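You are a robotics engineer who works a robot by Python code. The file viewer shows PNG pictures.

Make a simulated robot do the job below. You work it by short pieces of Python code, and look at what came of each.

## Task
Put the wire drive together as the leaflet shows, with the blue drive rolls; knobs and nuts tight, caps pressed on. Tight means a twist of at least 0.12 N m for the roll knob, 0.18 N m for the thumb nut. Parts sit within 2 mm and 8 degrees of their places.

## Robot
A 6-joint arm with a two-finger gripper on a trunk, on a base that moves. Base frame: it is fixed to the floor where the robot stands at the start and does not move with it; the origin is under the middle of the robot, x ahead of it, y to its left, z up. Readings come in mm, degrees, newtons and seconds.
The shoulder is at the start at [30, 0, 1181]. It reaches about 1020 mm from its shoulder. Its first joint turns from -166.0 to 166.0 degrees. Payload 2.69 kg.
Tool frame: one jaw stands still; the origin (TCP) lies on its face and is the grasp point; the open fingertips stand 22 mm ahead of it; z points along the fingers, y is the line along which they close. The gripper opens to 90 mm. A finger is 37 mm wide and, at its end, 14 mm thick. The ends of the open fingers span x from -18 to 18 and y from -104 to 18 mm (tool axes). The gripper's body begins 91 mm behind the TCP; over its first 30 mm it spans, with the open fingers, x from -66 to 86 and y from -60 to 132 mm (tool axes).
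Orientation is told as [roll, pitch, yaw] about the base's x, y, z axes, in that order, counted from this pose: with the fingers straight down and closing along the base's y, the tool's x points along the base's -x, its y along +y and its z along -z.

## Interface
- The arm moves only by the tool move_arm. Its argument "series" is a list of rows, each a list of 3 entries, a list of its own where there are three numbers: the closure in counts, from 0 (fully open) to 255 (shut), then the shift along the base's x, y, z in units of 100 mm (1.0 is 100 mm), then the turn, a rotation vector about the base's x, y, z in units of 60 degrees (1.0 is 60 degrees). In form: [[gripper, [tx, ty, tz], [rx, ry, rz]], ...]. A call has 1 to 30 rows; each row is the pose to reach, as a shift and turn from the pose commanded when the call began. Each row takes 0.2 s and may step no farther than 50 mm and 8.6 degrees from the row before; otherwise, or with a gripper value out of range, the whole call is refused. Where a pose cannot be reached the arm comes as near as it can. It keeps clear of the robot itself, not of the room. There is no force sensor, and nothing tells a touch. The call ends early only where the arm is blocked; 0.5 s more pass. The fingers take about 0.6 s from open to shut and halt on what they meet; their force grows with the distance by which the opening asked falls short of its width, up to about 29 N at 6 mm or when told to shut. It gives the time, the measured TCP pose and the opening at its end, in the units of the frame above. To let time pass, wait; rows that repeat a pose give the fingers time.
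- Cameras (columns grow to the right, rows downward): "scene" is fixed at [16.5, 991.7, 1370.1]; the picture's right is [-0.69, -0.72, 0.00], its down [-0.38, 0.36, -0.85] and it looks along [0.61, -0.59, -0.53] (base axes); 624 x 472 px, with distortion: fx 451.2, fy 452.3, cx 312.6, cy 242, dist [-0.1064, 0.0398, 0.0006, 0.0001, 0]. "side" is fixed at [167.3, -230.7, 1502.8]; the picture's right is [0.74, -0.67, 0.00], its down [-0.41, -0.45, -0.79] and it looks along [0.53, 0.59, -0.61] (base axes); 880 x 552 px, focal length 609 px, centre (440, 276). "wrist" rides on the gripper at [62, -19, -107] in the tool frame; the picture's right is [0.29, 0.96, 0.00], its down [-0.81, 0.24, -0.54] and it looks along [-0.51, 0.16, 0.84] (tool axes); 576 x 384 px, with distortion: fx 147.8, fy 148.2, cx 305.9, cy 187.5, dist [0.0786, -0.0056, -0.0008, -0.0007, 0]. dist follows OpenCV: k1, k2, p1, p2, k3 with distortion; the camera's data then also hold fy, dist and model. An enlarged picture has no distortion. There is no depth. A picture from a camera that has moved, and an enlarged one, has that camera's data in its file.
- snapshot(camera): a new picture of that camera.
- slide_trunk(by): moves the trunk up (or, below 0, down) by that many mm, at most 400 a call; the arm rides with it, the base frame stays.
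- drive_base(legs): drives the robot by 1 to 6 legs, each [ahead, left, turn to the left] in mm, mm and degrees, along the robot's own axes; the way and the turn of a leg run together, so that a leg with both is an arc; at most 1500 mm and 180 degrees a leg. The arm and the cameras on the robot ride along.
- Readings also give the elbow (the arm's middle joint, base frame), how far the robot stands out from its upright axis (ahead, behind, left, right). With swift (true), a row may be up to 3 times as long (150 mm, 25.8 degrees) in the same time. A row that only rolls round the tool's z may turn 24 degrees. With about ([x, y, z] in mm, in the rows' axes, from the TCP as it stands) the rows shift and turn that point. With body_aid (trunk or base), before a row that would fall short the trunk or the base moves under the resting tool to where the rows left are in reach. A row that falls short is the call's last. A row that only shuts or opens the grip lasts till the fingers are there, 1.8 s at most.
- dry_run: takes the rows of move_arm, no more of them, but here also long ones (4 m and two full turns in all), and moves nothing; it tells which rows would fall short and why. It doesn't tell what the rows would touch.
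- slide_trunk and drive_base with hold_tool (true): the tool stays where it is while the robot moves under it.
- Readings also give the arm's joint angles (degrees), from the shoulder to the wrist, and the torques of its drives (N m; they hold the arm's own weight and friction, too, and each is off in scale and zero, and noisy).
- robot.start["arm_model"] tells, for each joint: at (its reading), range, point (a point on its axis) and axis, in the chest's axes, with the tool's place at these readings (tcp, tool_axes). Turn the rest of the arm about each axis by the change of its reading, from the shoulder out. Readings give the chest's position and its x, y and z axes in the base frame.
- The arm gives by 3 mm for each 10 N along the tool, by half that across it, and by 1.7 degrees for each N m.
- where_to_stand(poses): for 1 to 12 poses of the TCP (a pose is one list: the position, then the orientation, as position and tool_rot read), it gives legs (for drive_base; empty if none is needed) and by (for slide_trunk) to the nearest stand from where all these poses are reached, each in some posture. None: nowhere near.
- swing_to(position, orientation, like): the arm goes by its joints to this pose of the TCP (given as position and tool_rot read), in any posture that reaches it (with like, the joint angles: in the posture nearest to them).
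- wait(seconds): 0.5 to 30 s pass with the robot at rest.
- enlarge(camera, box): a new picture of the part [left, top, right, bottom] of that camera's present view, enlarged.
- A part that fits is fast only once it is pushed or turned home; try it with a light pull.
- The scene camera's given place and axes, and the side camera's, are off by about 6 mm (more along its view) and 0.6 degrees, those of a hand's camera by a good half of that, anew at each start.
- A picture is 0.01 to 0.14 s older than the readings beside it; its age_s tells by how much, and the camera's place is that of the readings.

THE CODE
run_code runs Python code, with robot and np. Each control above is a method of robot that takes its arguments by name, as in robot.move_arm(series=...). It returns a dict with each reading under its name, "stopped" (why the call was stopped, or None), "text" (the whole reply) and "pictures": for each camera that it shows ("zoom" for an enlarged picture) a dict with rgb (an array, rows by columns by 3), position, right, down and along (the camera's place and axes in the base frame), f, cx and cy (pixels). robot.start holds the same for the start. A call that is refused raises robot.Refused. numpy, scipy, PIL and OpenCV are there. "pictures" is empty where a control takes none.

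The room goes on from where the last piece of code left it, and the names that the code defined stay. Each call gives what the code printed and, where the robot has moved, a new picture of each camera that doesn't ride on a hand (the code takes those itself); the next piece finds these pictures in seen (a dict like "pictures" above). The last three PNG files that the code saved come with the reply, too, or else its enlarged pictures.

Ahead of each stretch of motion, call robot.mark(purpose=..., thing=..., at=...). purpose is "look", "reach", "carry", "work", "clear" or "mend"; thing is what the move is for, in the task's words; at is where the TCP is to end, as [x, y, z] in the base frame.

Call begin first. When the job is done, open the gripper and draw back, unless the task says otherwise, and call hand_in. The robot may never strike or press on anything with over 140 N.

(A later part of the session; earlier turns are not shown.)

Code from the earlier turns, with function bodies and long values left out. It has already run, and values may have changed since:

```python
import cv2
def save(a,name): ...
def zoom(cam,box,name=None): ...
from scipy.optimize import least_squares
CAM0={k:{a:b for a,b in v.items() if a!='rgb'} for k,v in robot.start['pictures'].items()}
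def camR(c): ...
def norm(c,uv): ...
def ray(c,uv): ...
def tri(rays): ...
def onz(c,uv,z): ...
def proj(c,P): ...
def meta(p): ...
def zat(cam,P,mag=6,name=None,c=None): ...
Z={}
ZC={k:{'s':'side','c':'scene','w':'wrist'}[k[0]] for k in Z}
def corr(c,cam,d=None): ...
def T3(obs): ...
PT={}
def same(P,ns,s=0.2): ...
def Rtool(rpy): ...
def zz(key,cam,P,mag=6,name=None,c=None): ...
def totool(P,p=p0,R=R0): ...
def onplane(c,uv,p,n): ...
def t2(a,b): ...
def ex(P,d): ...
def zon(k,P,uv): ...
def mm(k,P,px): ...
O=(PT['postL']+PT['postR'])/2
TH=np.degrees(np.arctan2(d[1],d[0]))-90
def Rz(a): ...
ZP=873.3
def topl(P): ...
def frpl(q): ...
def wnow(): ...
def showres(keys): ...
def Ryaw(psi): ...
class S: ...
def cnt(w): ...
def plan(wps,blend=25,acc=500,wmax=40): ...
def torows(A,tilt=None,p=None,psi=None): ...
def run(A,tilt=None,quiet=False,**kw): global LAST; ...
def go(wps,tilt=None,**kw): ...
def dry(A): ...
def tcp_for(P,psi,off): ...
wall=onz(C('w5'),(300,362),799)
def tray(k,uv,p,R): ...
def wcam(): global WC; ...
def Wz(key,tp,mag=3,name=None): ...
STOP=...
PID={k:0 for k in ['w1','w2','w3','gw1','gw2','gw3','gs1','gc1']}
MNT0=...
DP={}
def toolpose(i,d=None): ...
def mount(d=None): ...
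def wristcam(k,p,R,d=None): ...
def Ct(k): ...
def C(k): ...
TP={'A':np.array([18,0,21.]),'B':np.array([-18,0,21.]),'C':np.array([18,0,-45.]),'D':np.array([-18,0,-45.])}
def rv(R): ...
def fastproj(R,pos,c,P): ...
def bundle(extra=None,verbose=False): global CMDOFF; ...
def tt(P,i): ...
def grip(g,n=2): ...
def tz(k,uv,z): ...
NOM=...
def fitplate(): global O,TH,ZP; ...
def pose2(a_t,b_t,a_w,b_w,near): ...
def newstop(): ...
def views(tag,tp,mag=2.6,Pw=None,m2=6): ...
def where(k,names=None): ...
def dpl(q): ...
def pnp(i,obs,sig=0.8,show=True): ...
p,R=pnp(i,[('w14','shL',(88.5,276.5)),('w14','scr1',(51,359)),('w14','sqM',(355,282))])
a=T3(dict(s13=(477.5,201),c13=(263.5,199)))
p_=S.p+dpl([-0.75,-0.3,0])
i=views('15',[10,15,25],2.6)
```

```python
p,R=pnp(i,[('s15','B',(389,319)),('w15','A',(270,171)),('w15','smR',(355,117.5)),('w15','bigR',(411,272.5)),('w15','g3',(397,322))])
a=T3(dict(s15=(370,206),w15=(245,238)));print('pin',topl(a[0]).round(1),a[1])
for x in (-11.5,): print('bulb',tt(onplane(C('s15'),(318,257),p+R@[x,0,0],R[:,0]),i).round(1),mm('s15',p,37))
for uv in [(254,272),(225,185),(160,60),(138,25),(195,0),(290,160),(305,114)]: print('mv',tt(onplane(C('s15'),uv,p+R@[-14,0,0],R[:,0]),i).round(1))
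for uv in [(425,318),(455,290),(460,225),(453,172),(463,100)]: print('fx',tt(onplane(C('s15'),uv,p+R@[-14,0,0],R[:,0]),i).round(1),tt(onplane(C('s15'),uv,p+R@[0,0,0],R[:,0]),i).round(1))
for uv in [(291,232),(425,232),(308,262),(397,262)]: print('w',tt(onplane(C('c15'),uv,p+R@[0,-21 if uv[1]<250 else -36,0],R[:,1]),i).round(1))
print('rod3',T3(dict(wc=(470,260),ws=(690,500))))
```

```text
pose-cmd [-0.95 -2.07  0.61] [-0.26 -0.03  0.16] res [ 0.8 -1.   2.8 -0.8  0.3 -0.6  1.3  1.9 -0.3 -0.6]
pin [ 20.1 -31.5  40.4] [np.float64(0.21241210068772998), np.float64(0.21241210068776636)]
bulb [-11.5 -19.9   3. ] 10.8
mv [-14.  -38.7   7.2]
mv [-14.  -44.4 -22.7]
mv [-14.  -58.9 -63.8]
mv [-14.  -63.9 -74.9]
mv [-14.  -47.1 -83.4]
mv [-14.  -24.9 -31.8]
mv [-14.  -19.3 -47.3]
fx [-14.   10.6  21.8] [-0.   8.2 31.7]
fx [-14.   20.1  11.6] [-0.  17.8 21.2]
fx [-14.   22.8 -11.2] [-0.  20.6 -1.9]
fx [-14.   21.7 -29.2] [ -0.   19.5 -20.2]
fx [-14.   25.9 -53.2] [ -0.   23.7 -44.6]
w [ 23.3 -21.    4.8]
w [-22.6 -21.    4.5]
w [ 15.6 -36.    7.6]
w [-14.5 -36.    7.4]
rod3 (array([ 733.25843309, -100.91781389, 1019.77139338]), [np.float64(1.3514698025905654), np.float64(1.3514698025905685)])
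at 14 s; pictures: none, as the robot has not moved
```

```python
cs=corr(CAM0['side'],'side');cc=corr(CAM0['scene'],'scene')
print('table',zon('s3',PT['g2'],(178,270)),[round(PT[n][2],1) for n in ['g2','blueR','capA','knobA','nut1','brR','aNbig','brass','steel1','steel2']])
g=PT['g2'];dv=g-cs['position'];dv[2]=0;dv/=np.linalg.norm(dv); print('gear side',zon('s3',g-dv*21.3,(178,326)),zon('s3',g-dv*21.3,(179,352)))
ZT=PT['g2'][2]-10
# ---- gripper model (tool frame)
def sdpoly(P,poly):
    poly=np.array(poly,float); d=np.full(len(P),1e9); ins=np.zeros(len(P),bool)
    for a,b in zip(poly,np.roll(poly,-1,0)):
        e=b-a;t=np.clip((P-a)@e/(e@e),0,1); d=np.minimum(d,np.linalg.norm(P-a-t[:,None]*e,axis=1))
        ins^=((a[1]>P[:,1])!=(b[1]>P[:,1]))&(P[:,0]<e[0]*(P[:,1]-a[1])/(e[1]+1e-12)+a[0])
    return np.where(ins,-d,d)
def ext(d2,dx): return np.minimum(np.maximum(d2,dx),0)+np.hypot(np.maximum(d2,0),np.maximum(dx,0))
def sdbox(P,lo,hi):
    q=np.maximum(np.array(lo)-P,P-np.array(hi)); return np.linalg.norm(np.maximum(q,0),axis=1)+np.minimum(q.max(1),0)
HG=np.array([-47,-84.]);B0=np.array([-20.5,3.2]);RB=np.linalg.norm(B0-HG)
def jaw(w):
    """w: true gap at the bulb"""
    a=np.arcsin((-(w+10.8)-HG[0])/RB)-np.arcsin((B0[0]-HG[0])/RB); c,s_=np.cos(a),np.sin(a)
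    return lambda q:(np.array(q,float)-HG)@np.array([[c,-s_],[s_,c]])+HG
FIX=[(0,22),(11,22),(19,11),(21,-10),(21,-28),(27,-30),(27,-95),(0,-95)]
MOV=[(-38.7,8),(-45,-22),(-60,-64),(-65,-80),(-45,-84),(-24,-32),(-13,-3),(-20,8)]
def sdgrip(P,w,parts=False):
    J=jaw(w); b=J(B0); yz=P[:,1:]
    d=[ext(sdpoly(yz,FIX),np.abs(P[:,0])-18.5),ext(sdpoly(yz,J(MOV)),np.abs(P[:,0])-16.5),
       np.hypot(np.maximum(np.abs(P[:,0])-11.7,0),np.linalg.norm(yz-b,axis=1))-10.8,
       sdbox(P,(-45,-66,-260),(42,50,-86)),sdbox(P,(-68,85,-200),(12,150,-72)),sdbox(P,(-50,0,-220),(20,130,-130)),sdbox(P,(35,-48,-150),(92,5,-85))]
    return np.array(d) if parts else np.min(d,0)
print([jaw(w)(B0).round(1) for w in (10,18,24,42,54)])
def cyl(c,r,z0,z1,h=1.5):
    a=np.linspace(0,2*np.pi,max(8,int(2*np.pi*r/h)),endpoint=False); zs=np.linspace(z0,z1,max(2,int((z1-z0)/(2*h))+1))
    P=[np.c_[c[0]+r*np.cos(a),c[1]+r*np.sin(a),np.full(len(a),z)] for z in zs]
    for rr in np.arange(r-2*h,0,-2*h): P.append(np.c_[c[0]+rr*np.cos(a[::2]),c[1]+rr*np.sin(a[::2]),np.full(len(a[::2]),z1)])
    return np.vstack(P)
def quad(a,b,c,d,h=6):
    a,b,c,d=map(lambda v:np.array(v,float),(a,b,c,d)); u=np.linspace(0,1,max(2,int(np.linalg.norm(b-a)/h)+1));v=np.linspace(0,1,max(2,int(np.linalg.norm(d-a)/h)+1))
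    U,V=[m.ravel()[:,None] for m in np.meshgrid(u,v)]; return (1-V)*((1-U)*a+U*b)+V*((1-U)*d+U*c)
def box(c,hx,hy,z0,z1,ang=0,h=2):
    k=[np.array([c[0],c[1],0])+Rz(ang)@[sx*hx,sy*hy,0] for sx,sy in [(-1,-1),(1,-1),(1,1),(-1,1)]]; up=lambda p,z:p+[0,0,z]
    return np.vstack([quad(*[up(p,z1) for p in k],h)]+[quad(up(k[j],z0),up(k[(j+1)%4],z0),up(k[(j+1)%4],z1),up(k[j],z1),h) for j in range(4)])
def plw(P): return P@Rz(TH).T+[O[0],O[1],ZP]
PT['knobB']=onz(C('c5'),(425,384),PT['knobA'][2])
GD={'black':[((236,19),(230,193)),((308,55),(256,177)),((286,78),(274,183)),((213,43),(248,199))],'brass':[((438,120),(294,151)),((514,156),(319,137)),((492,183),(337,142)),((415,147),(312,157))],'beige':[((652,227),(355,111)),((732,266),(379,99)),((713,298),(397,104)),((630,258),(373,117))]}
for n,l in GD.items(): PT['G'+n]=np.mean([T3(dict(s2=a,c3=b))[0] for a,b in l],0);print(n,PT['G'+n].round(1))
d=PT['Gblack']-PT['Gbeige'];THG=np.degrees(np.arctan2(d[1],d[0]))-90;print(THG)
WORLD={}
for n,r_ in dict(g1=21.3,g2=21.3,g3=21.3,g4=21.3,blueR=20,blueL=20,redA=20,redB=20,steel1=20,steel2=20,capA=9,capB=9,knobA=12,knobB=12,nut1=13,nut2=13,noz=15,hex1=10,wring=10,aNpin=5).items(): WORLD[n]=cyl(PT[n],r_,ZT,PT[n][2])
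WORLD['brass']=np.vstack([cyl(PT['brass'],21.3,ZT,ZT+10),cyl(PT['brass'],10.7,ZT,ZT+18)])
for n,P,r_ in [('hex2',onz(C('w6'),(229,91),ZT+28),10),('hex3',onz(C('s3'),(542,136),ZT+28),10),('hex4',onz(C('s5'),(857,353),ZT+28),10),('gr1',onz(C('s3'),(439,273),ZT+15),10),('gr2',onz(C('s2'),(527,472),ZT+15),10),('wr2',onz(C('s2'),(751,255),ZT+15),10),('bnoz',t2((491,271),(293,196))[0],17)]: WORLD[n]=cyl(P,r_,ZT,P[2]);print(n,np.round(P))
for n in GD: WORLD['G'+n]=box(PT['G'+n],5,10,ZT+13,PT['G'+n][2],THG)
WORLD['holder']=box(PT['Gbrass'],16,85,ZT,ZT+13,THG,4)
WORLD['plate']=plw(box((0,0),87,122,-12,0,0,4)); WORLD['feet']=np.vstack([plw(box((0,y),54,14,ZT-ZP,ZT-ZP+6,0,4)) for y in (-125,125)]+[plw(box((0,y),54,2,ZT-ZP,-12,0,4)) for y in (-112,112)])
WORLD['pins']=plw(np.vstack([cyl(NOM[n],r_,0,z) for n,r_,z in [('postL',6,52),('postR',6,52),('postL',3,67.5),('postR',3,67.5),('bigL',5,21.5),('bigR',5,21.5),('smL',3,14.3),('smR',3,14.3),('shL',5,30.7),('shR',5,30.7),('shL',3,40),('shR',3,40),('shM',5,30.7),('shL',12,8.7),('shR',12,8.7),('shM',12,8.7)]]))
WORLD['bridge']=box((PT['brL']+PT['brR'])/2,28,116,ZT,PT['brL'][2],TH,4)
TL,TR=t2((510,115),(197,117))[0],t2((748,185),(307,83))[0];BR=onz(cs,(668,366),ZT);BL=onz(cs,(458,267),ZT)
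WORLD['leaf']=np.vstack([quad(BL,BR,TR,TL),quad(BL,BL+dpl([150,0,0]),TL,TL)])
TTR,TBR=t2((365,27),(24,121))[0],t2((328,168),(104,270))[0]
WORLD['tleaf']=np.vstack([quad(TBR,TBR+dpl([0,420,0]),TTR+dpl([0,420,0]),TTR),box(TBR+dpl([70,200,0]),90,218,ZT,TBR[2],TH,8)])
rods=[T3(dict(wc=(420,222),ws=(728,417)))[0],T3(dict(wc=(470,260),ws=(690,500)))[0],T3(dict(wc=(531,208),ws=(685,479)))[0]]
WORLD['rods']=np.vstack([cyl(P,10,ZT,P[2],3) for P in rods]+[box(rods[1],105,22,ZT,ZT+50,TH,6)])
tr=[onz(cs,uv,ZT+28) for uv in [(186,233),(232,211),(279,236),(233,262)]];WORLD['tray']=np.vstack([quad(tr[j],tr[(j+1)%4],tr[(j+1)%4]-[0,0,28],tr[j]-[0,0,28],3) for j in range(4)])
nk=t2((262,157),(76,302))[0];WORLD['torch']=np.vstack([cyl(nk+dpl([0,60*j,0]),14,ZT,nk[2]+5,3) for j in range(4)]+[box(nk+dpl([10,90,0]),50,150,ZT,ZT+50,TH,6)])
WORLD['wall']=quad(wall+dpl([5,-600,0]),wall+dpl([5,500,0]),wall+dpl([5,500,500]),wall+dpl([5,-600,500]),15)
WORLD['trunk']=cyl((203,370),205,780,1060,8)
def over(cam,c,name):
    im=cv2.resize(robot.snapshot(camera=cam)['pictures'][cam]['rgb'],None,fx=1.5,fy=1.5)
    for n,P in WORLD.items():
        if n=='wall': continue
        P=P[(P-c['position'])@c['along']>100]
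        for u,v in proj(c,P[::max(1,len(P)//500) if len(P)>2000 else 9]):
            if abs(u)<2000 and abs(v)<2000: cv2.circle(im,(int((u+.5)*1.5),int((v+.5)*1.5)),0,(255,0,255),1)
    save(im,name)
over('side',cs,'a.png');over('scene',cc,'b.png')
```

```text
table 810.2 [np.float64(810.0), np.float64(811.8), np.float64(817.6), np.float64(817.2), np.float64(814.1), np.float64(818.0), np.float64(808.7), np.float64(818.1), np.float64(812.2), np.float64(816.0)]
gear side 810.2 800.4
[array([-20.8,   3.3]), array([-28.8,   5.3]), array([-34.8,   6.3]), array([-52.8,   7. ]), array([-64.8,   5.4])]
black [742.5 127.  853.5]
brass [751.5  71.7 853.6]
beige [760.2  16.3 853.8]
9.080095103157419
hex2 [774. 621. 828.]
hex3 [728. 273. 828.]
hex4 [539. 361. 828.]
gr1 [679. 263. 815.]
gr2 [713.  18. 815.]
wr2 [810.  21. 815.]
bnoz [792. 332. 873.]
at 14 s; pictures: a.png, b.png
```

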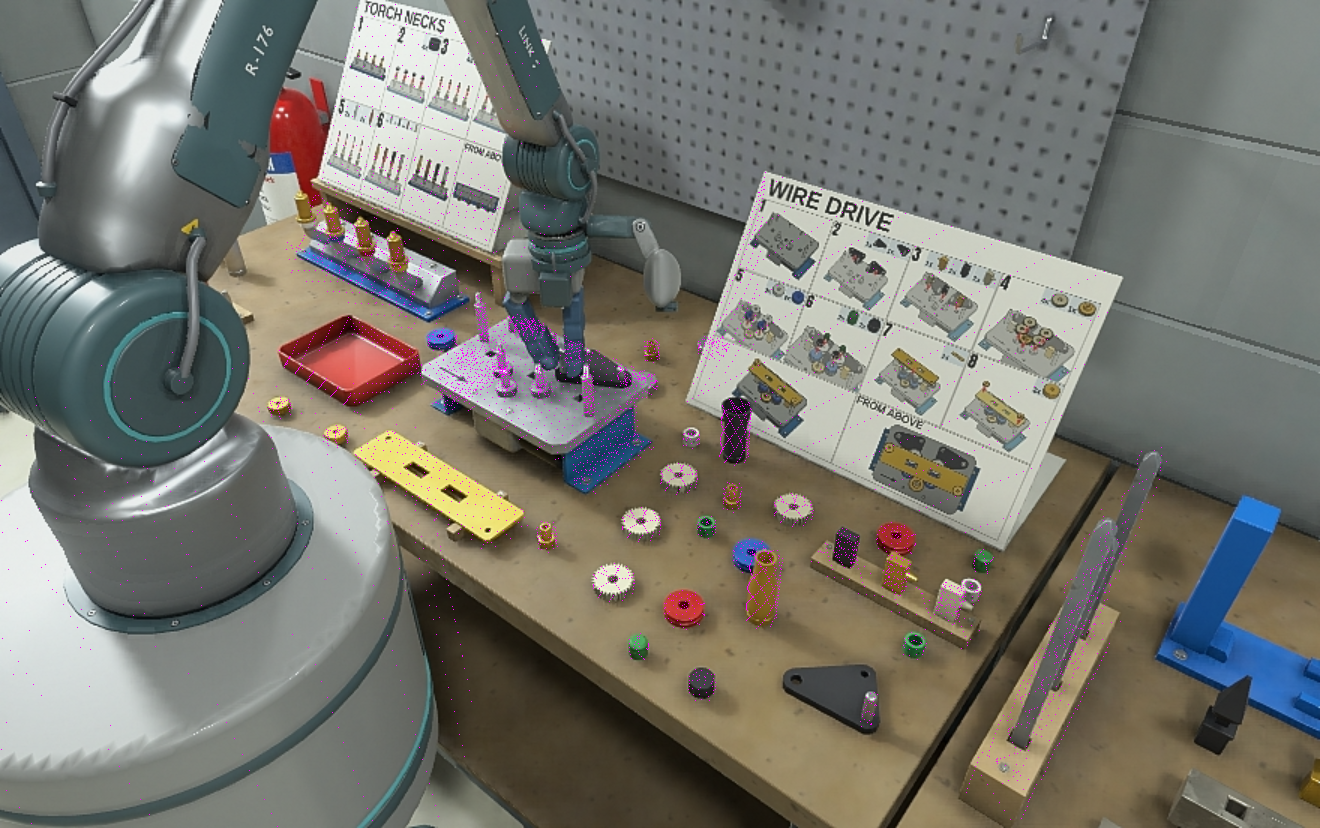

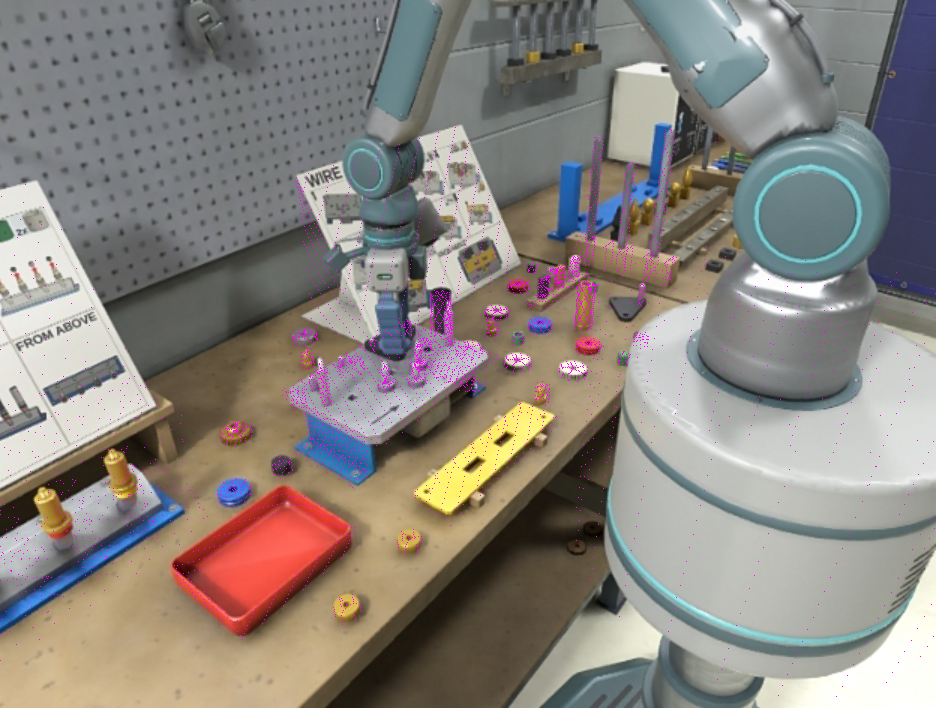

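```python
PT['steel2']=onz(C('w10'),(460,7),812); WORLD['steel2']=cyl(PT['steel2'],20,ZT,812); print(PT['steel2'],onz(C('w5'),(227,113),812))
def armpts(s):
    a,b,c=np.array([54,92.*s]),np.array([66,30.*s]),np.array([20,32.*s])
    P=[cyl(p,13,8.5,8.5) for p in (a,b,c)]+[quad(np.r_[a,8.5],np.r_[b,8.5],np.r_[c,8.5],np.r_[c,8.5],3)]
    return plw(np.vstack(P+[cyl(c,5,8.5,40)]))
WORLD['armR']=armpts(-1)
def clear(p,psi,w,skip=(),R=None,parts=False,rad=330):
    R=Ryaw(psi) if R is None else R; best=[(99,'',0),(99,'',0)]
    for n,P in WORLD.items():
        if n in skip: continue
        if n not in BB or BB[n][2] is not P: BB[n]=(P.min(0),P.max(0),P)
        lo,hi,_=BB[n]
        if np.linalg.norm(np.maximum(0,np.maximum(lo-p,p-hi))[:2])>200: continue
        Q=(P-p)@R
        for j,m in enumerate([(np.abs(Q[:,0])<45)&(Q[:,1]>-140)&(Q[:,1]<50)&(Q[:,2]<45)&(Q[:,2]>-110),(Q[:,2]<-10)&(np.abs(Q[:,0])<160)&(np.abs(Q[:,1]-40)<180)]):
            if not m.any(): continue
            d=sdgrip(Q[m],w,True); d=d[:3] if j==0 else d[3:]
            if d.min()<best[j][0]: best[j]=(round(float(d.min()),1),n,int(d.min(1).argmin()))
    return best
BB={}
def j7(p,psi): return np.degrees(np.arctan2(p[1]-370,p[0]-232))-psi
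d=PT['aNsm']-PT['aNbig'];d2=dpl([12,-62,0]);rotN=np.degrees(np.arctan2(d2[1],d2[0])-np.arctan2(d[1],d[0]));print(rotN)
for pl in range(-150,181,15):
    pk=pl-rotN
    a=tcp_for([*PT['aNpin'][:2],812.7],pk,[0,-6,22]);b=tcp_for(frpl([20,32,12.5]),pl,[0,-5,22])
    holes=[((frpl(q)-b)@Ryaw(pl))[:2].round(0).tolist() for q in ([54,92,8],[66,30,8])]
    print(pl,round(pk),round(j7(a,pk)),round(j7(b,pl)),clear(a,pk,25,['aNpin']),clear(b,pl,18),holes)
```

```text
[802.37763542 510.16470095 812.        ] [803.1504962  510.96698579 812.        ]
-33.31655643590794
-150 -117 73 174 [(99, '', 0), (-16.5, 'rods', 1)] [(11.7, 'pins', 2), (40.5, 'pins', 1)] [[53.0, -49.0], [42.0, 13.0]]
-135 -102 58 159 [(99, '', 0), (-3.9, 'rods', 1)] [(5.0, 'pins', 2), (53.0, 'pins', 0)] [[63.0, -34.0], [36.0, 24.0]]
-120 -87 43 144 [(99, '', 0), (28.4, 'rods', 1)] [(-0.3, 'pins', 2), (52.1, 'pins', 3)] [[68.0, -17.0], [28.0, 32.0]]
-105 -72 28 129 [(99, '', 0), (52.9, 'Gbeige', 1)] [(-5.1, 'pins', 1), (52.0, 'pins', 3)] [[69.0, 1.0], [17.0, 38.0]]
-90 -57 13 114 [(99, '', 0), (52.9, 'Gbeige', 1)] [(-7.4, 'pins', 1), (52.0, 'pins', 3)] [[65.0, 19.0], [5.0, 41.0]]
-75 -42 -2 100 [(99, '', 0), (52.8, 'rods', 0)] [(-7.1, 'pins', 1), (52.0, 'pins', 3)] [[56.0, 35.0], [-7.0, 41.0]]
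-60 -27 -17 85 [(99, '', 0), (31.6, 'noz', 1)] [(-5.4, 'pins', 1), (52.8, 'pins', 3)] [[44.0, 48.0], [-18.0, 37.0]]
-45 -12 -32 70 [(43.3, 'rods', 1), (24.4, 'noz', 1)] [(-1.1, 'pins', 2), (55.3, 'pins', 0)] [[29.0, 58.0], [-29.0, 31.0]]
-30 3 -47 55 [(44.4, 'rods', 1), (24.4, 'noz', 1)] [(3.6, 'pins', 2), (53.1, 'pins', 0)] [[12.0, 63.0], [-37.0, 23.0]]
-15 18 -62 40 [(43.9, 'rods', 1), (24.4, 'noz', 1)] [(10.1, 'pins', 2), (49.5, 'pins', 1)] [[-6.0, 64.0], [-43.0, 12.0]]
0 33 -77 25 [(43.4, 'rods', 1), (27.5, 'noz', 1)] [(12.5, 'pins', 0), (42.5, 'pins', 1)] [[-24.0, 60.0], [-46.0, 0.0]]
15 48 -92 10 [(47.0, 'rods', 1), (38.2, 'rods', 0)] [(10.1, 'pins', 0), (41.8, 'pins', 1)] [[-40.0, 51.0], [-46.0, -12.0]]
30 63 -108 -5 [(58.9, 'rods', 1), (35.2, 'rods', 0)] [(7.9, 'pins', 0), (43.1, 'pins', 1)] [[-53.0, 39.0], [-42.0, -23.0]]
45 78 -123 -20 [(39.0, 'gr2', 1), (17.6, 'rods', 3)] [(5.4, 'pins', 0), (47.0, 'pins', 1)] [[-63.0, 24.0], [-36.0, -34.0]]
60 93 -138 -35 [(40.4, 'gr2', 1), (8.1, 'rods', 3)] [(4.4, 'pins', 0), (53.3, 'pins', 0)] [[-68.0, 7.0], [-28.0, -42.0]]
75 108 -153 -50 [(40.6, 'gr2', 1), (15.3, 'rods', 3)] [(6.8, 'pins', 0), (55.4, 'pins', 0)] [[-69.0, -11.0], [-17.0, -48.0]]
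90 123 -168 -65 [(38.9, 'gr2', 1), (15.6, 'rods', 3)] [(9.8, 'pins', 0), (57.6, 'pins', 0)] [[-65.0, -29.0], [-5.0, -51.0]]
105 138 -183 -80 [(88.4, 'holder', 1), (30.1, 'rods', 3)] [(10.1, 'pins', 0), (58.2, 'pins', 0)] [[-56.0, -45.0], [7.0, -51.0]]
120 153 -198 -95 [(73.2, 'noz', 1), (43.0, 'rods', 0)] [(7.7, 'pins', 0), (56.9, 'pins', 0)] [[-44.0, -58.0], [18.0, -47.0]]
135 168 -213 -110 [(75.2, 'noz', 1), (38.0, 'rods', 0)] [(4.2, 'pins', 0), (54.5, 'pins', 0)] [[-29.0, -68.0], [29.0, -41.0]]
150 183 -228 -126 [(73.6, 'noz', 1), (12.4, 'rods', 2)] [(5.2, 'pins', 0), (53.0, 'pins', 0)] [[-12.0, -73.0], [37.0, -33.0]]
165 198 -243 -141 [(84.0, 'knobA', 1), (-17.5, 'rods', 2)] [(7.1, 'pins', 0), (39.8, 'pins', 1)] [[6.0, -74.0], [43.0, -22.0]]
180 213 -257 -156 [(99, '', 0), (-31.8, 'rods', 1)] [(9.8, 'pins', 0), (39.0, 'pins', 1)] [[24.0, -70.0], [46.0, -10.0]]
at 14 s; pictures: none, as the robot has not moved
```

```python
def checkpath(A,skip=(),step=1):
    worst=[(99,),(99,)]; prev=np.r_[S.p,S.psi,S.g]
    for a in A:
        for t in (.5,1):
            q=prev+(a-prev)*t; c=clear(q[:3],q[3],90*(1-q[4]/255),skip)
            for j in range(2):
                if c[j][0]<worst[j][0]: worst[j]=c[j]+(q[:4].round(0).tolist(),)
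        prev=a
    print('path',len(A),'rows',worst); return min(worst[0][0],worst[1][0])
b=tcp_for(frpl([20,32,12.5]),-123.3,[-5,-5,22]);print(clear(b,-123.3,18))
HN=tcp_for([*PT['aNpin'][:2],PT['aNpin'][2]+12],-90,[-5,-8,22])
go_=cnt(19)
up=S.p+Ryaw(S.psi)@[0,1.5,0]
A1=[np.r_[S.p,S.psi,go_]]
S_g=S.g;S.g=go_
A2=plan([(up+[0,0,6],S.psi,go_,60,3),([up[0],up[1],1000],S.psi,go_,200,40),([HN[0],HN[1]+10,975],-90,cnt(26),240,50),(HN,-90,cnt(26),150)])
ok=checkpath(A2,['armR']);S.g=S_g
assert ok>3
robot.mark(purpose='clear',thing='right black arm',at=[round(up[0]),round(up[1]),1000])
run(A1,quiet=True)
robot.mark(purpose='reach',thing='left black arm',at=HN.round(0).tolist())
run(A2)
i=views('16',[10,15,35],2.6)
zz('t','side',frpl([30,-50,10]),6,'c.png')
```

```text
[(5.4, 'pins', 2), (52.3, 'pins', 3)]
path 17 rows [(5.8, 'pins', 2, [685.0, 505.0, 913.0, -135.0]), (26.8, 'rods', 1, [624.0, 4.0, 873.0, -90.0])]
t 19.3 cmd [624.3   3.9 873.4] -90.0 181 | err [ 0.5 -0.1 -1.6] rot [0.4, 0.1, -90.3] w 25.5 tq [-0.14, -26.84, 0.22, -6.54, 0.11, -0.15, -0.04] j7 47.1
at 19 s; pictures: scene, side, a.png, b.png, c.png
```

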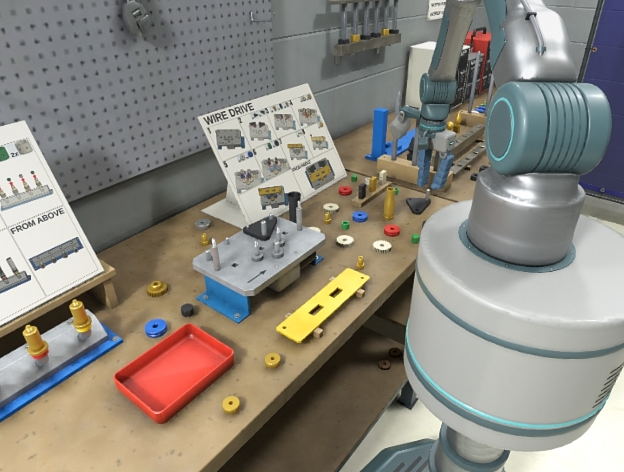

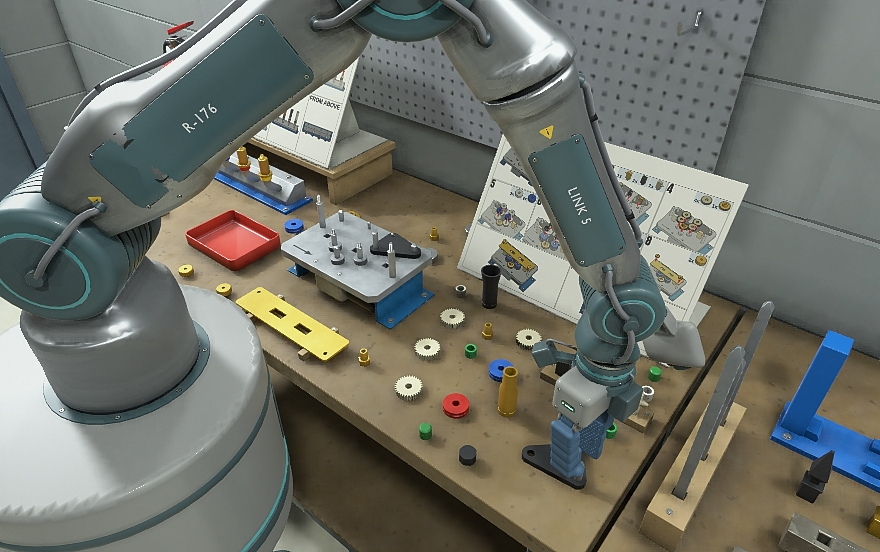

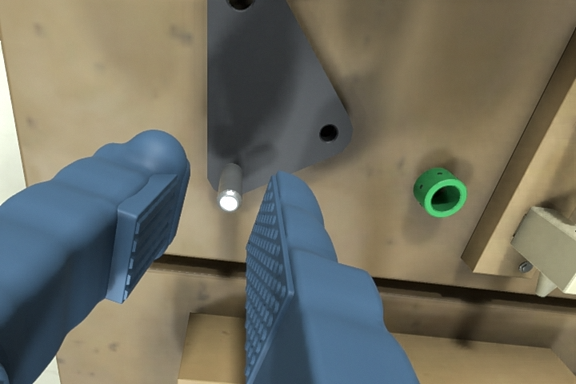

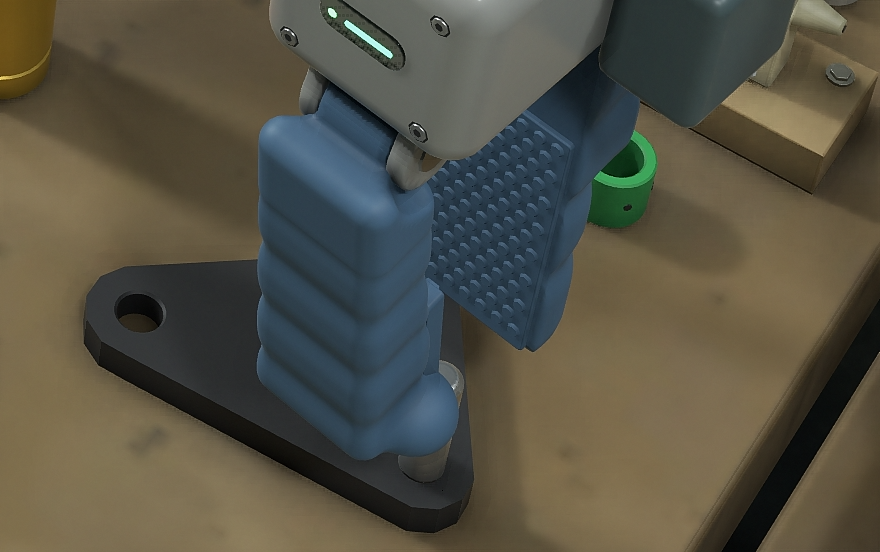

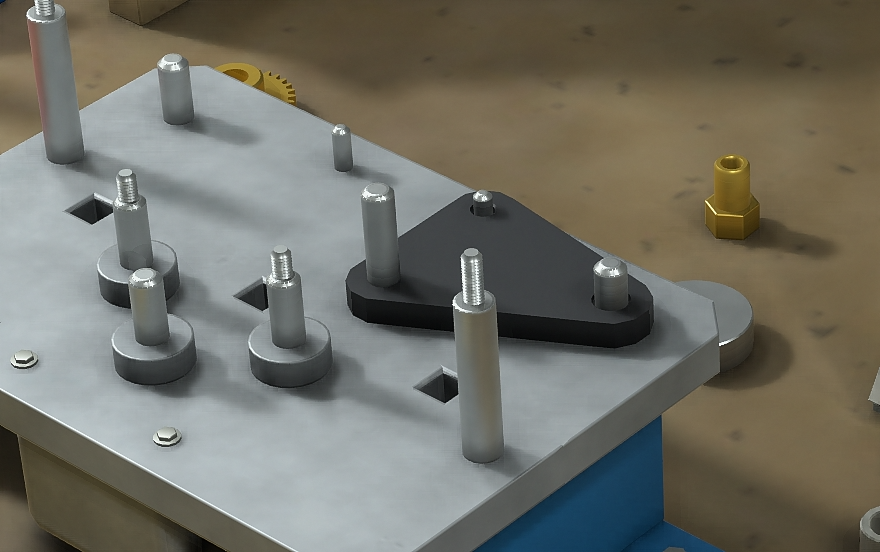

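```python
p,R=pnp(i,[('w16','aNpin',(229,202)),('w16','aNsm',(329,132)),('s16','B',(521,349)),('s16','D',(569,150)),('w16','A',(273,175))])
q=tt(PT['aNpin'],i);print(q, tz('w16',(229,202),q[2]))
off=p-S.p
G=tcp_for([*PT['aNpin'][:2],812.7],-90,[-5,-6.2,22])-off
print(G-S.p)
go([([G[0],G[1],S.p[2]-8],-90,S.g,80,5),(G,-90,S.g,80)],quiet=True) if 0 else None
def descend(G,psi=None,v=80,g=None,first=8):
    psi=S.psi if psi is None else psi; g=S.g if g is None else g
    return plan([([G[0],G[1],S.p[2]-first],psi,g,v,first*.6),(G,psi,g,v)])
A=descend(G); A=np.vstack([A,A[-1],np.r_[G,-90,255]])
run(A)
Wz('t2',[20,0,25],2.4,'a.png')
```

```text
pose-cmd [ 2.   -1.18 -1.34] [ 0.12 -0.4  -0.25] res [ 0.5 -0.7 -0.5  0.7 -0.7  1.7  0.2 -1.5 -0.2  0.3]
[ -3.93980146 -10.21366913  32.58583114] [ -4.29391372 -10.32863278  32.58583114]
[ -3.80241176   1.17530796 -37.38167308]
t 21.2 cmd [620.5   5.1 836. ] -90.0 255 | err [-0.9 -1.2 -0.3] rot [0.3, 0.1, -90.3] w 8.8 tq [-0.33, -27.11, 0.14, -5.97, 0.17, -0.16, -0.04] j7 46.6
at 21 s; pictures: scene, side, a.png
```

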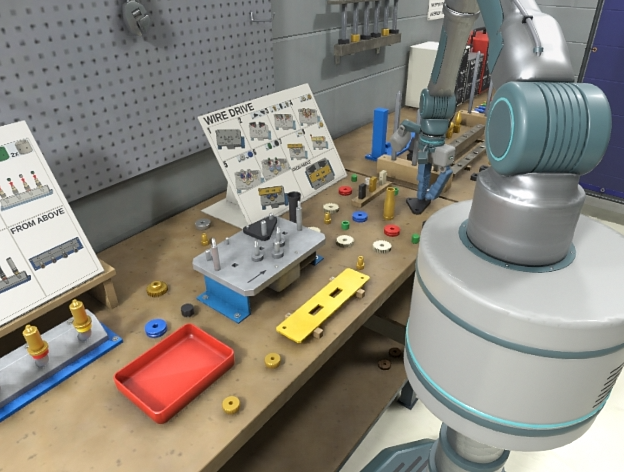

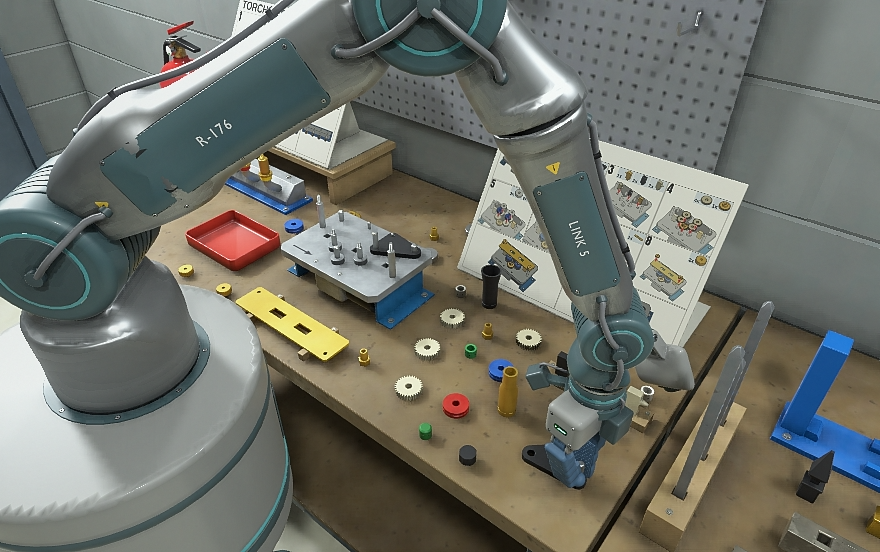

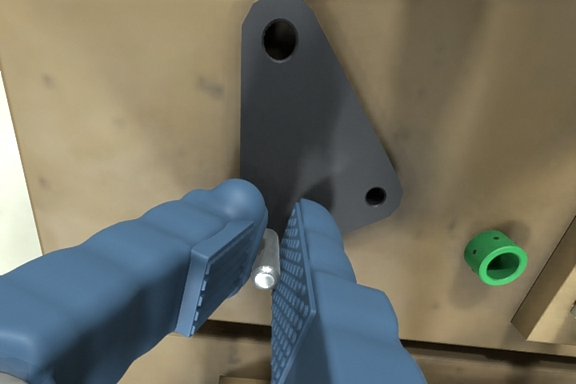

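```python
for z in (25,26,27,28):
    hs=tz('t2',(375.5,196),z);hb=tz('t2',(280,39.5),z);pn=tz('t2',(265.5,280),z-31.3);print(z,hs.round(1),hb.round(1),pn.round(1),np.linalg.norm(hs-hb).round(2),np.linalg.norm((hb-pn)[:2]).round(2),np.linalg.norm((hs-pn)[:2]).round(2))
z=26.5;hs=tz('t2',(375.5,196),z);hb=tz('t2',(280,39.5),z)
P,psi=pose2(hs,hb,frpl([66,30,8.5]),frpl([54,92,8.5]),-123);print(P,psi)
OFFP=np.array([-0.8,-2.0,-0.8])
Hh=P+[0,0,26]-OFFP
A=plan([([S.p[0],S.p[1],1000],-90,255,200,45),([Hh[0],Hh[1],1000],psi,255,240,35),(Hh+[0,0,12],psi,255,120,5),(Hh,psi,255,40)])
assert checkpath(A,['aNpin'])>5
robot.mark(purpose='carry',thing='left black arm',at=P.round(0).tolist())
run(A)
i=views('17',[25,0,30],2.4)
```

```text
25 [25. 29. 25.] [ 62.1 -20.8  25. ] [-4.  -5.4 -6.3] 62.11 67.9 45.08
26 [24.8 29.4 26. ] [ 62.1 -20.8  26. ] [-4.7 -5.3 -5.3] 62.57 68.56 45.48
27 [24.5 29.8 27. ] [ 62.1 -20.8  27. ] [-5.3 -5.1 -4.3] 63.03 69.22 45.88
28 [24.2 30.2 28. ] [ 62.1 -20.8  28. ] [-5.9 -4.9 -3.3] 63.49 69.87 46.28
[677.86173724 573.04337477 910.04213655] -123.20840967532911
path 20 rows [(21.9, 'pins', 1, [679.0, 575.0, 937.0, -123.0]), (28.0, 'rods', 1, [620.0, 5.0, 841.0, -90.0])]
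t 26.4 cmd [678.7 575.  936.8] -123.2 255 | err [-0.2 -1.1  0.7] rot [0.0, -0.1, -123.2] w 8.8 tq [-0.32, -24.13, 0.1, -7.09, -0.06, -0.13, 0.04] j7 148.3
at 26 s; pictures: scene, side, a.png, b.png, c.png
```

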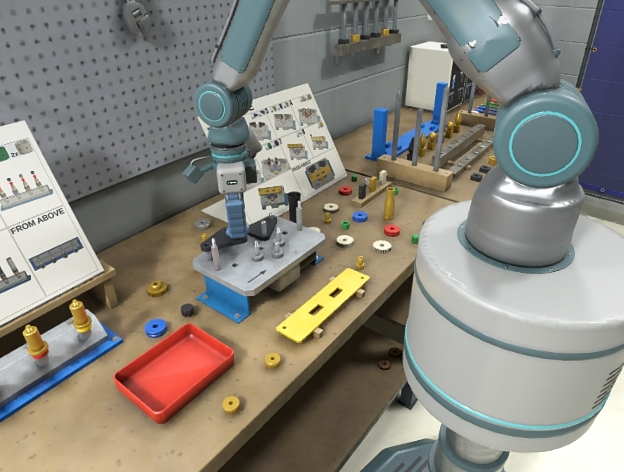

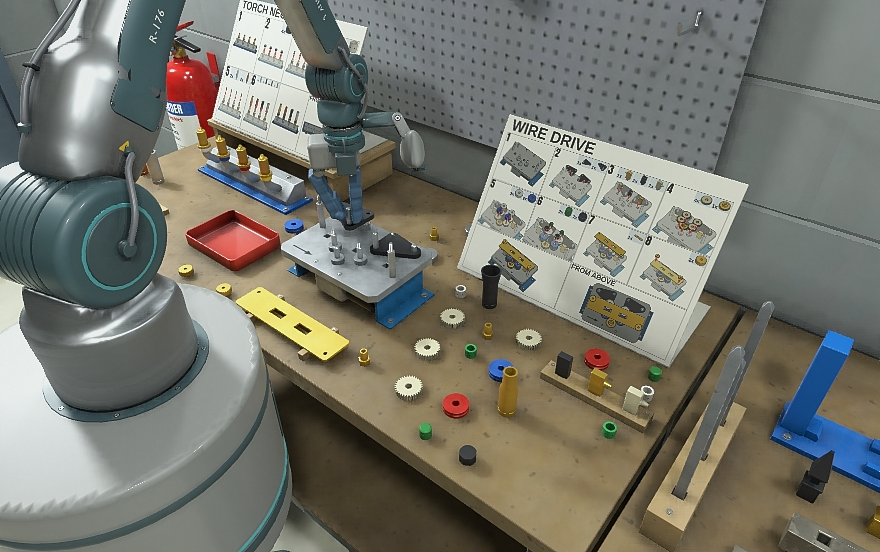

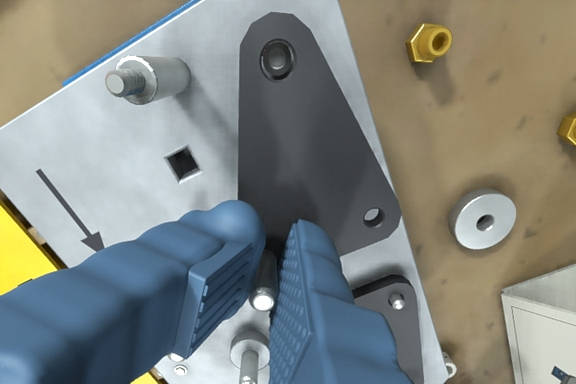

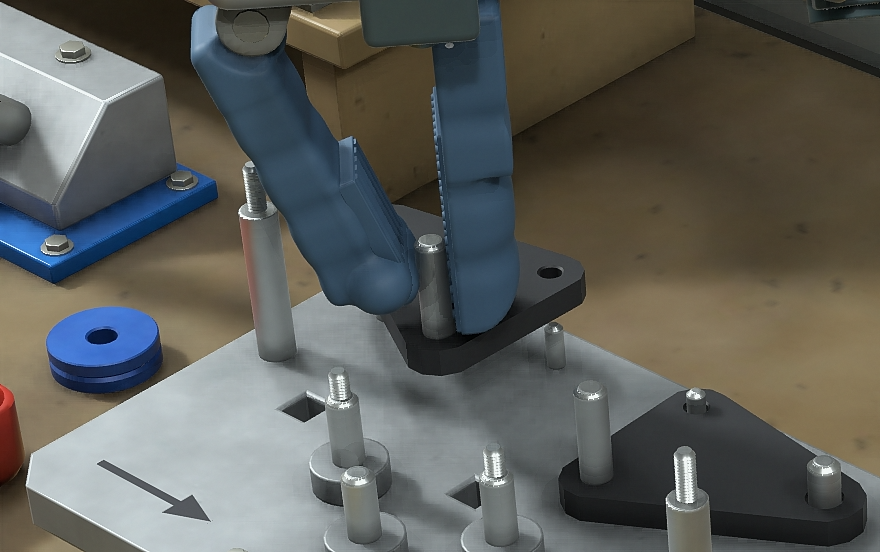

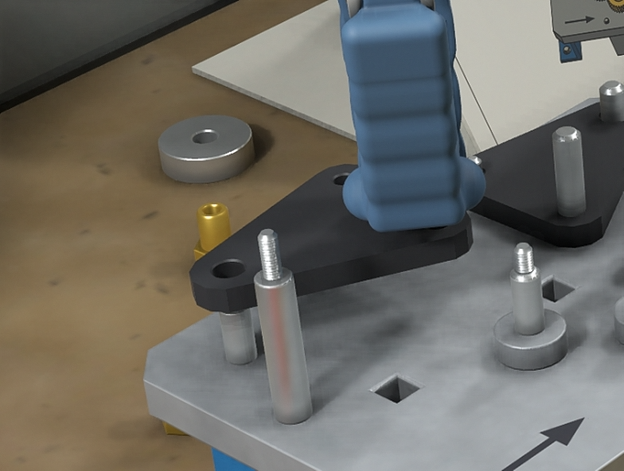

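```python
PT['sqL']=frpl([0,74,0]);PT['sqR']=frpl([0,-74,0])
print(topl(T3(dict(w4=(450,173),c17=(395,388)))[0]).round(1))
p,R=pnp(i,[('w17','postL',(114.5,83.5)),('w17','sqL',(182.5,163.5)),('w17','smR',(397.5,304)),('w17','steel2',(485.5,222.5)),('w17','scr2',(180,370)),('s17','B',(458,332)),('w17','A',(297,222))])
for o in [dict(w17=(373.5,216),s17=(550.5,272)),dict(w17=(278,59.5),c17=(228,268)),dict(w17=(263,300),s17=(430,240))]:
    a=T3(o);print(topl(a[0]).round(2),np.round(a[1],1),tt(a[0],i).round(1))
print(topl(T3(dict(s17=(589,387),c17=(567,131)))[0]).round(2))
```

```text
[ 0.4 74.2 -0.2]
pose-cmd [-0.71 -2.46 -0.45] [-0.11  0.1  -0.01] res [ 0.1 -0.5  0.2  0.3  1.2  0.6 -1.8  0.2  0.3  0.1  0.2 -0.6 -2.7  1.7]
[66.08 29.59 33.76] [0.1 0.1] [24.7 29.7 27.5]
[54.25 91.56 34.23] [0.3 0.3] [ 62.5 -20.8  27. ]
[20.47 31.66 65.84] [0.1 0.1] [-4.6 -5.3 -4.5]
[ 19.71 -31.82  40.49]
at 26 s; pictures: none, as the robot has not moved
```

```python
p_=S.p+dpl([-0.2,0.25,0])
go([(p_+[0,0,-2],S.psi,255,15,1),(p_+[0,0,-26],S.psi,255,25)])
i=views('18',[25,0,30],2.4)
```

```text
t 28.0 cmd [678.4 575.3 910.8] -123.2 255 | err [ 0.1 -1.8  0.6] rot [0.1, -0.1, -123.2] w 8.8 tq [0.44, -24.19, 0.11, -6.22, -0.15, 0.05, 0.03] j7 148.2
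at 28 s; pictures: scene, side, a.png, b.png, c.png
```

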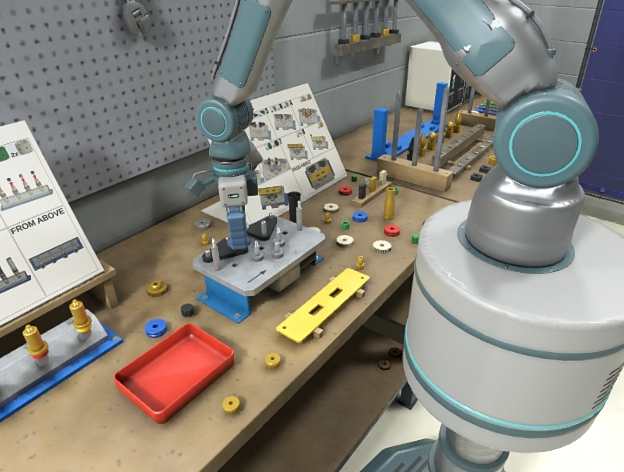

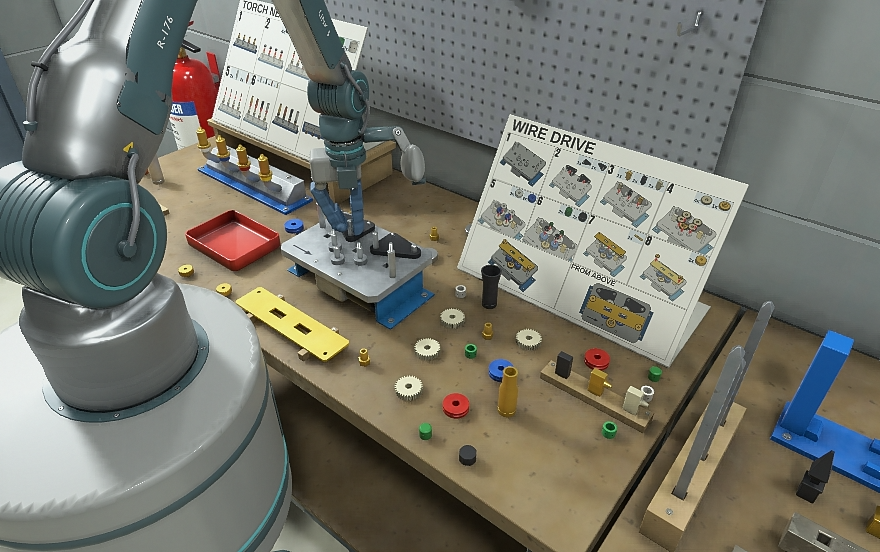

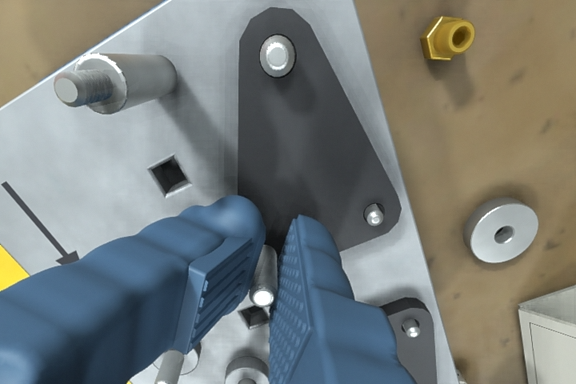

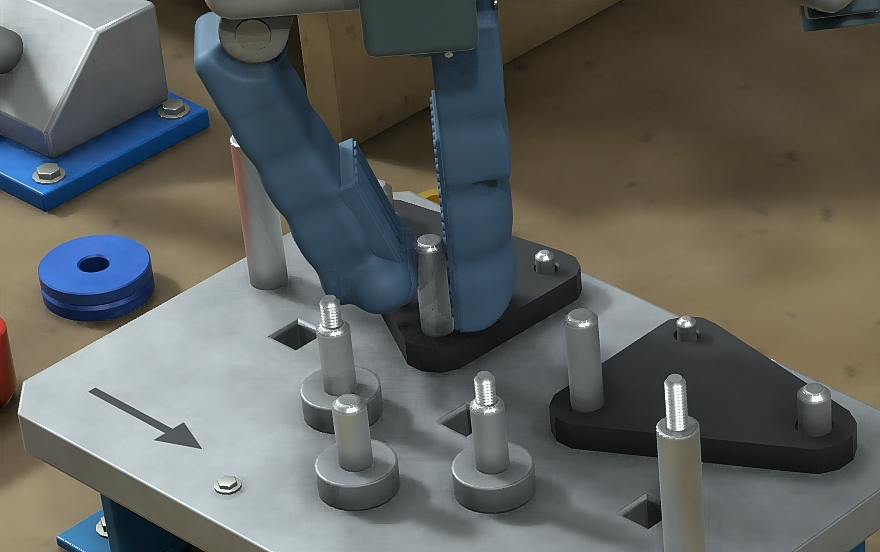

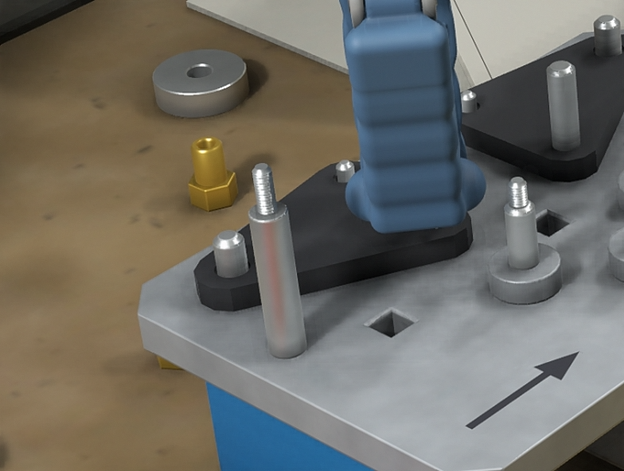

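```python
WORLD['armL']=armpts(1); WORLD.pop('aNpin')
for n,y in [('beige',74),('brass',-74),('black',0)]:
    for psi in (TH-90,TH+90):
        a=tcp_for(PT['G'+n],psi,[0,-6,-4]);b=tcp_for(frpl([0,y,40]),psi,[0,-5,-4])
        print(n,round(psi),round(j7(a,psi)),clear(a,psi,24,['G'+n]),clear(b,psi,18))
def crop(k,box,f,name): 
    l,t,r_,b=box; save(cv2.resize(Z[k]['rgb'][t:b,l:r_],None,fx=f,fy=f,interpolation=cv2.INTER_CUBIC),name)
Z['t']=zoom('side',[560,150,707,242]); crop('t',(200,60,600,330),2.2,'a.png')
a=cv2.resize(Z['s2']['rgb'][0:200,180:330],None,fx=3,fy=3,interpolation=cv2.INTER_CUBIC);b=cv2.resize(Z['c3']['rgb'][90:290,210:410],None,fx=3,fy=3,interpolation=cv2.INTER_CUBIC)
save((255*(np.hstack([a,b])/255.)**.6).astype(np.uint8),'b.png')
```

```text
beige -81 47 [(14.9, 'holder', 0), (39.0, 'leaf', 1)] [(5.5, 'pins', 0), (53.7, 'pins', 3)]
beige 99 -133 [(14.9, 'holder', 0), (6.6, 'rods', 3)] [(3.1, 'pins', 2), (54.5, 'pins', 0)]
brass -81 51 [(14.7, 'holder', 0), (38.6, 'leaf', 1)] [(3.1, 'pins', 2), (54.5, 'pins', 0)]
brass 99 -129 [(14.7, 'holder', 0), (39.8, 'noz', 1)] [(5.5, 'pins', 0), (53.7, 'pins', 3)]
black -81 56 [(14.5, 'holder', 0), (38.8, 'leaf', 1)] [(-3.4, 'pins', 1), (54.5, 'pins', 3)]
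black 99 -125 [(14.5, 'holder', 0), (39.2, 'noz', 1)] [(4.9, 'armR', 2), (54.5, 'pins', 3)]
at 28 s; pictures: a.png, b.png
```

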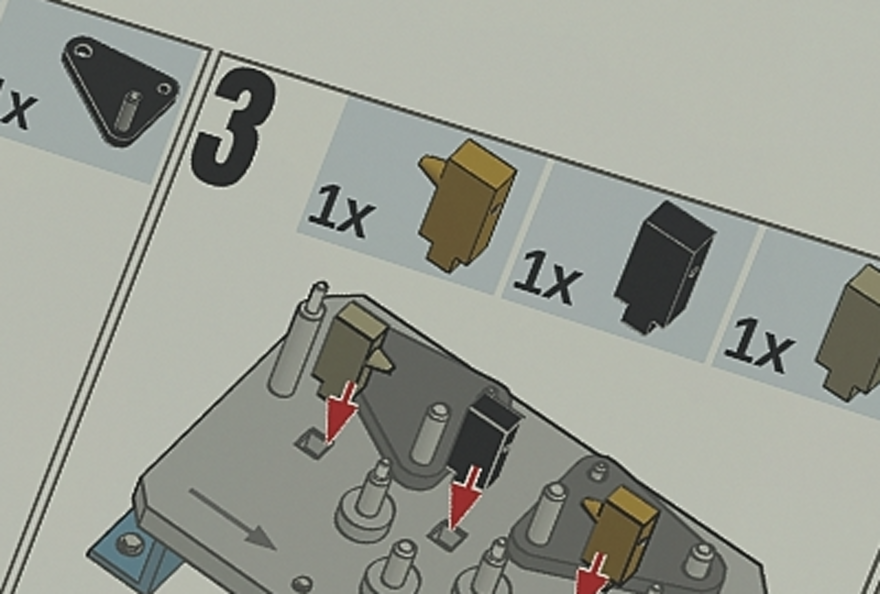

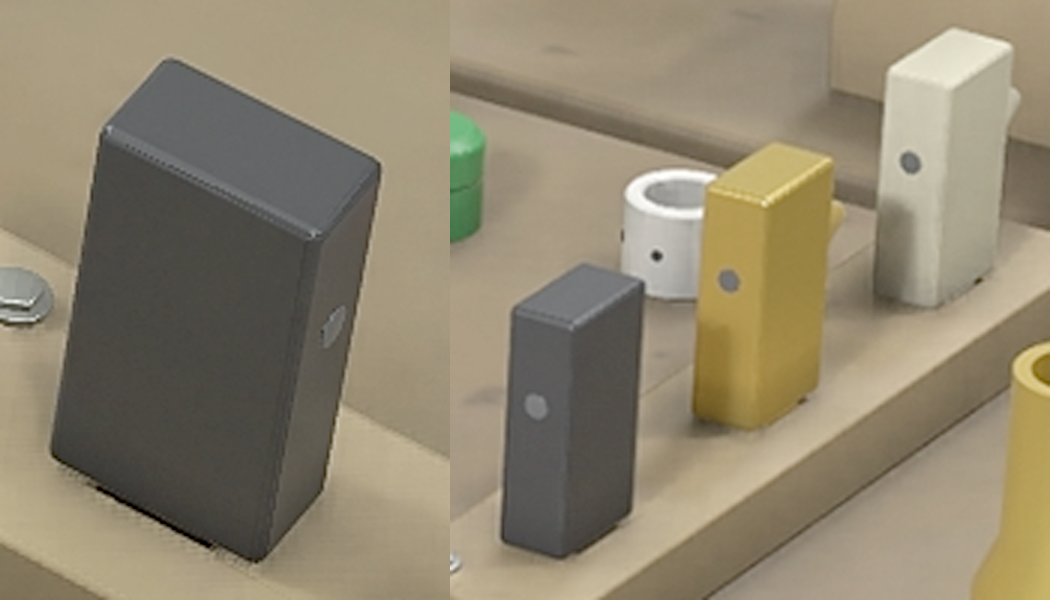

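```python
def leave(thing,w,zup,nxt,hover,psi,wn,skip=(),zmid=None,side=1.5,via=None,dry_=False,minc=3):
    """open to w, rise and go on to hover over the next thing"""
    g=cnt(w); up=S.p+Ryaw(S.psi)@[0,side,0]; g0=S.g; S.g=g
    zmid=zup if zmid is None else zmid
    wp=[(up+[0,0,5],S.psi,g,50,2.5),([up[0],up[1],zup],S.psi,g,200,30)]+(via or [])+[([hover[0],hover[1],zmid],psi,cnt(wn),240,40),(hover,psi,cnt(wn),150)]
    A=plan(wp); ok=checkpath(A,skip); S.g=g0
    if dry_: return A
    assert ok>minc
    robot.mark(purpose='clear',thing=thing,at=[round(up[0]),round(up[1]),round(zup)])
    if g!=g0: run([np.r_[S.p,S.psi,g]],quiet=True)
    robot.mark(purpose='reach',thing=nxt,at=np.round(hover).tolist())
    return run(A)
psi=THG-90
Hb=tcp_for(PT['Gbeige']+[0,0,10],psi,[2,-8,22])
leave('left black arm',18,1000,'beige wire guide',Hb,psi,25,['armL'],zmid=975)
i=views('19',[10,-5,35],3.2)
```

```text
path 19 rows [(8.0, 'pins', 2, [679.0, 575.0, 915.0, -123.0]), (46.6, 'rods', 2, [768.0, 16.0, 920.0, -81.0])]
t 33.7 cmd [768.4  15.6 885.8] -80.9 184 | err [-1.4 -0.7 -2. ] rot [0.0, 0.0, -81.3] w 24.0 tq [-0.88, -30.72, 0.09, -8.57, 0.06, -0.11, 0.06] j7 47.7
at 34 s; pictures: scene, side, a.png, b.png, c.png
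```

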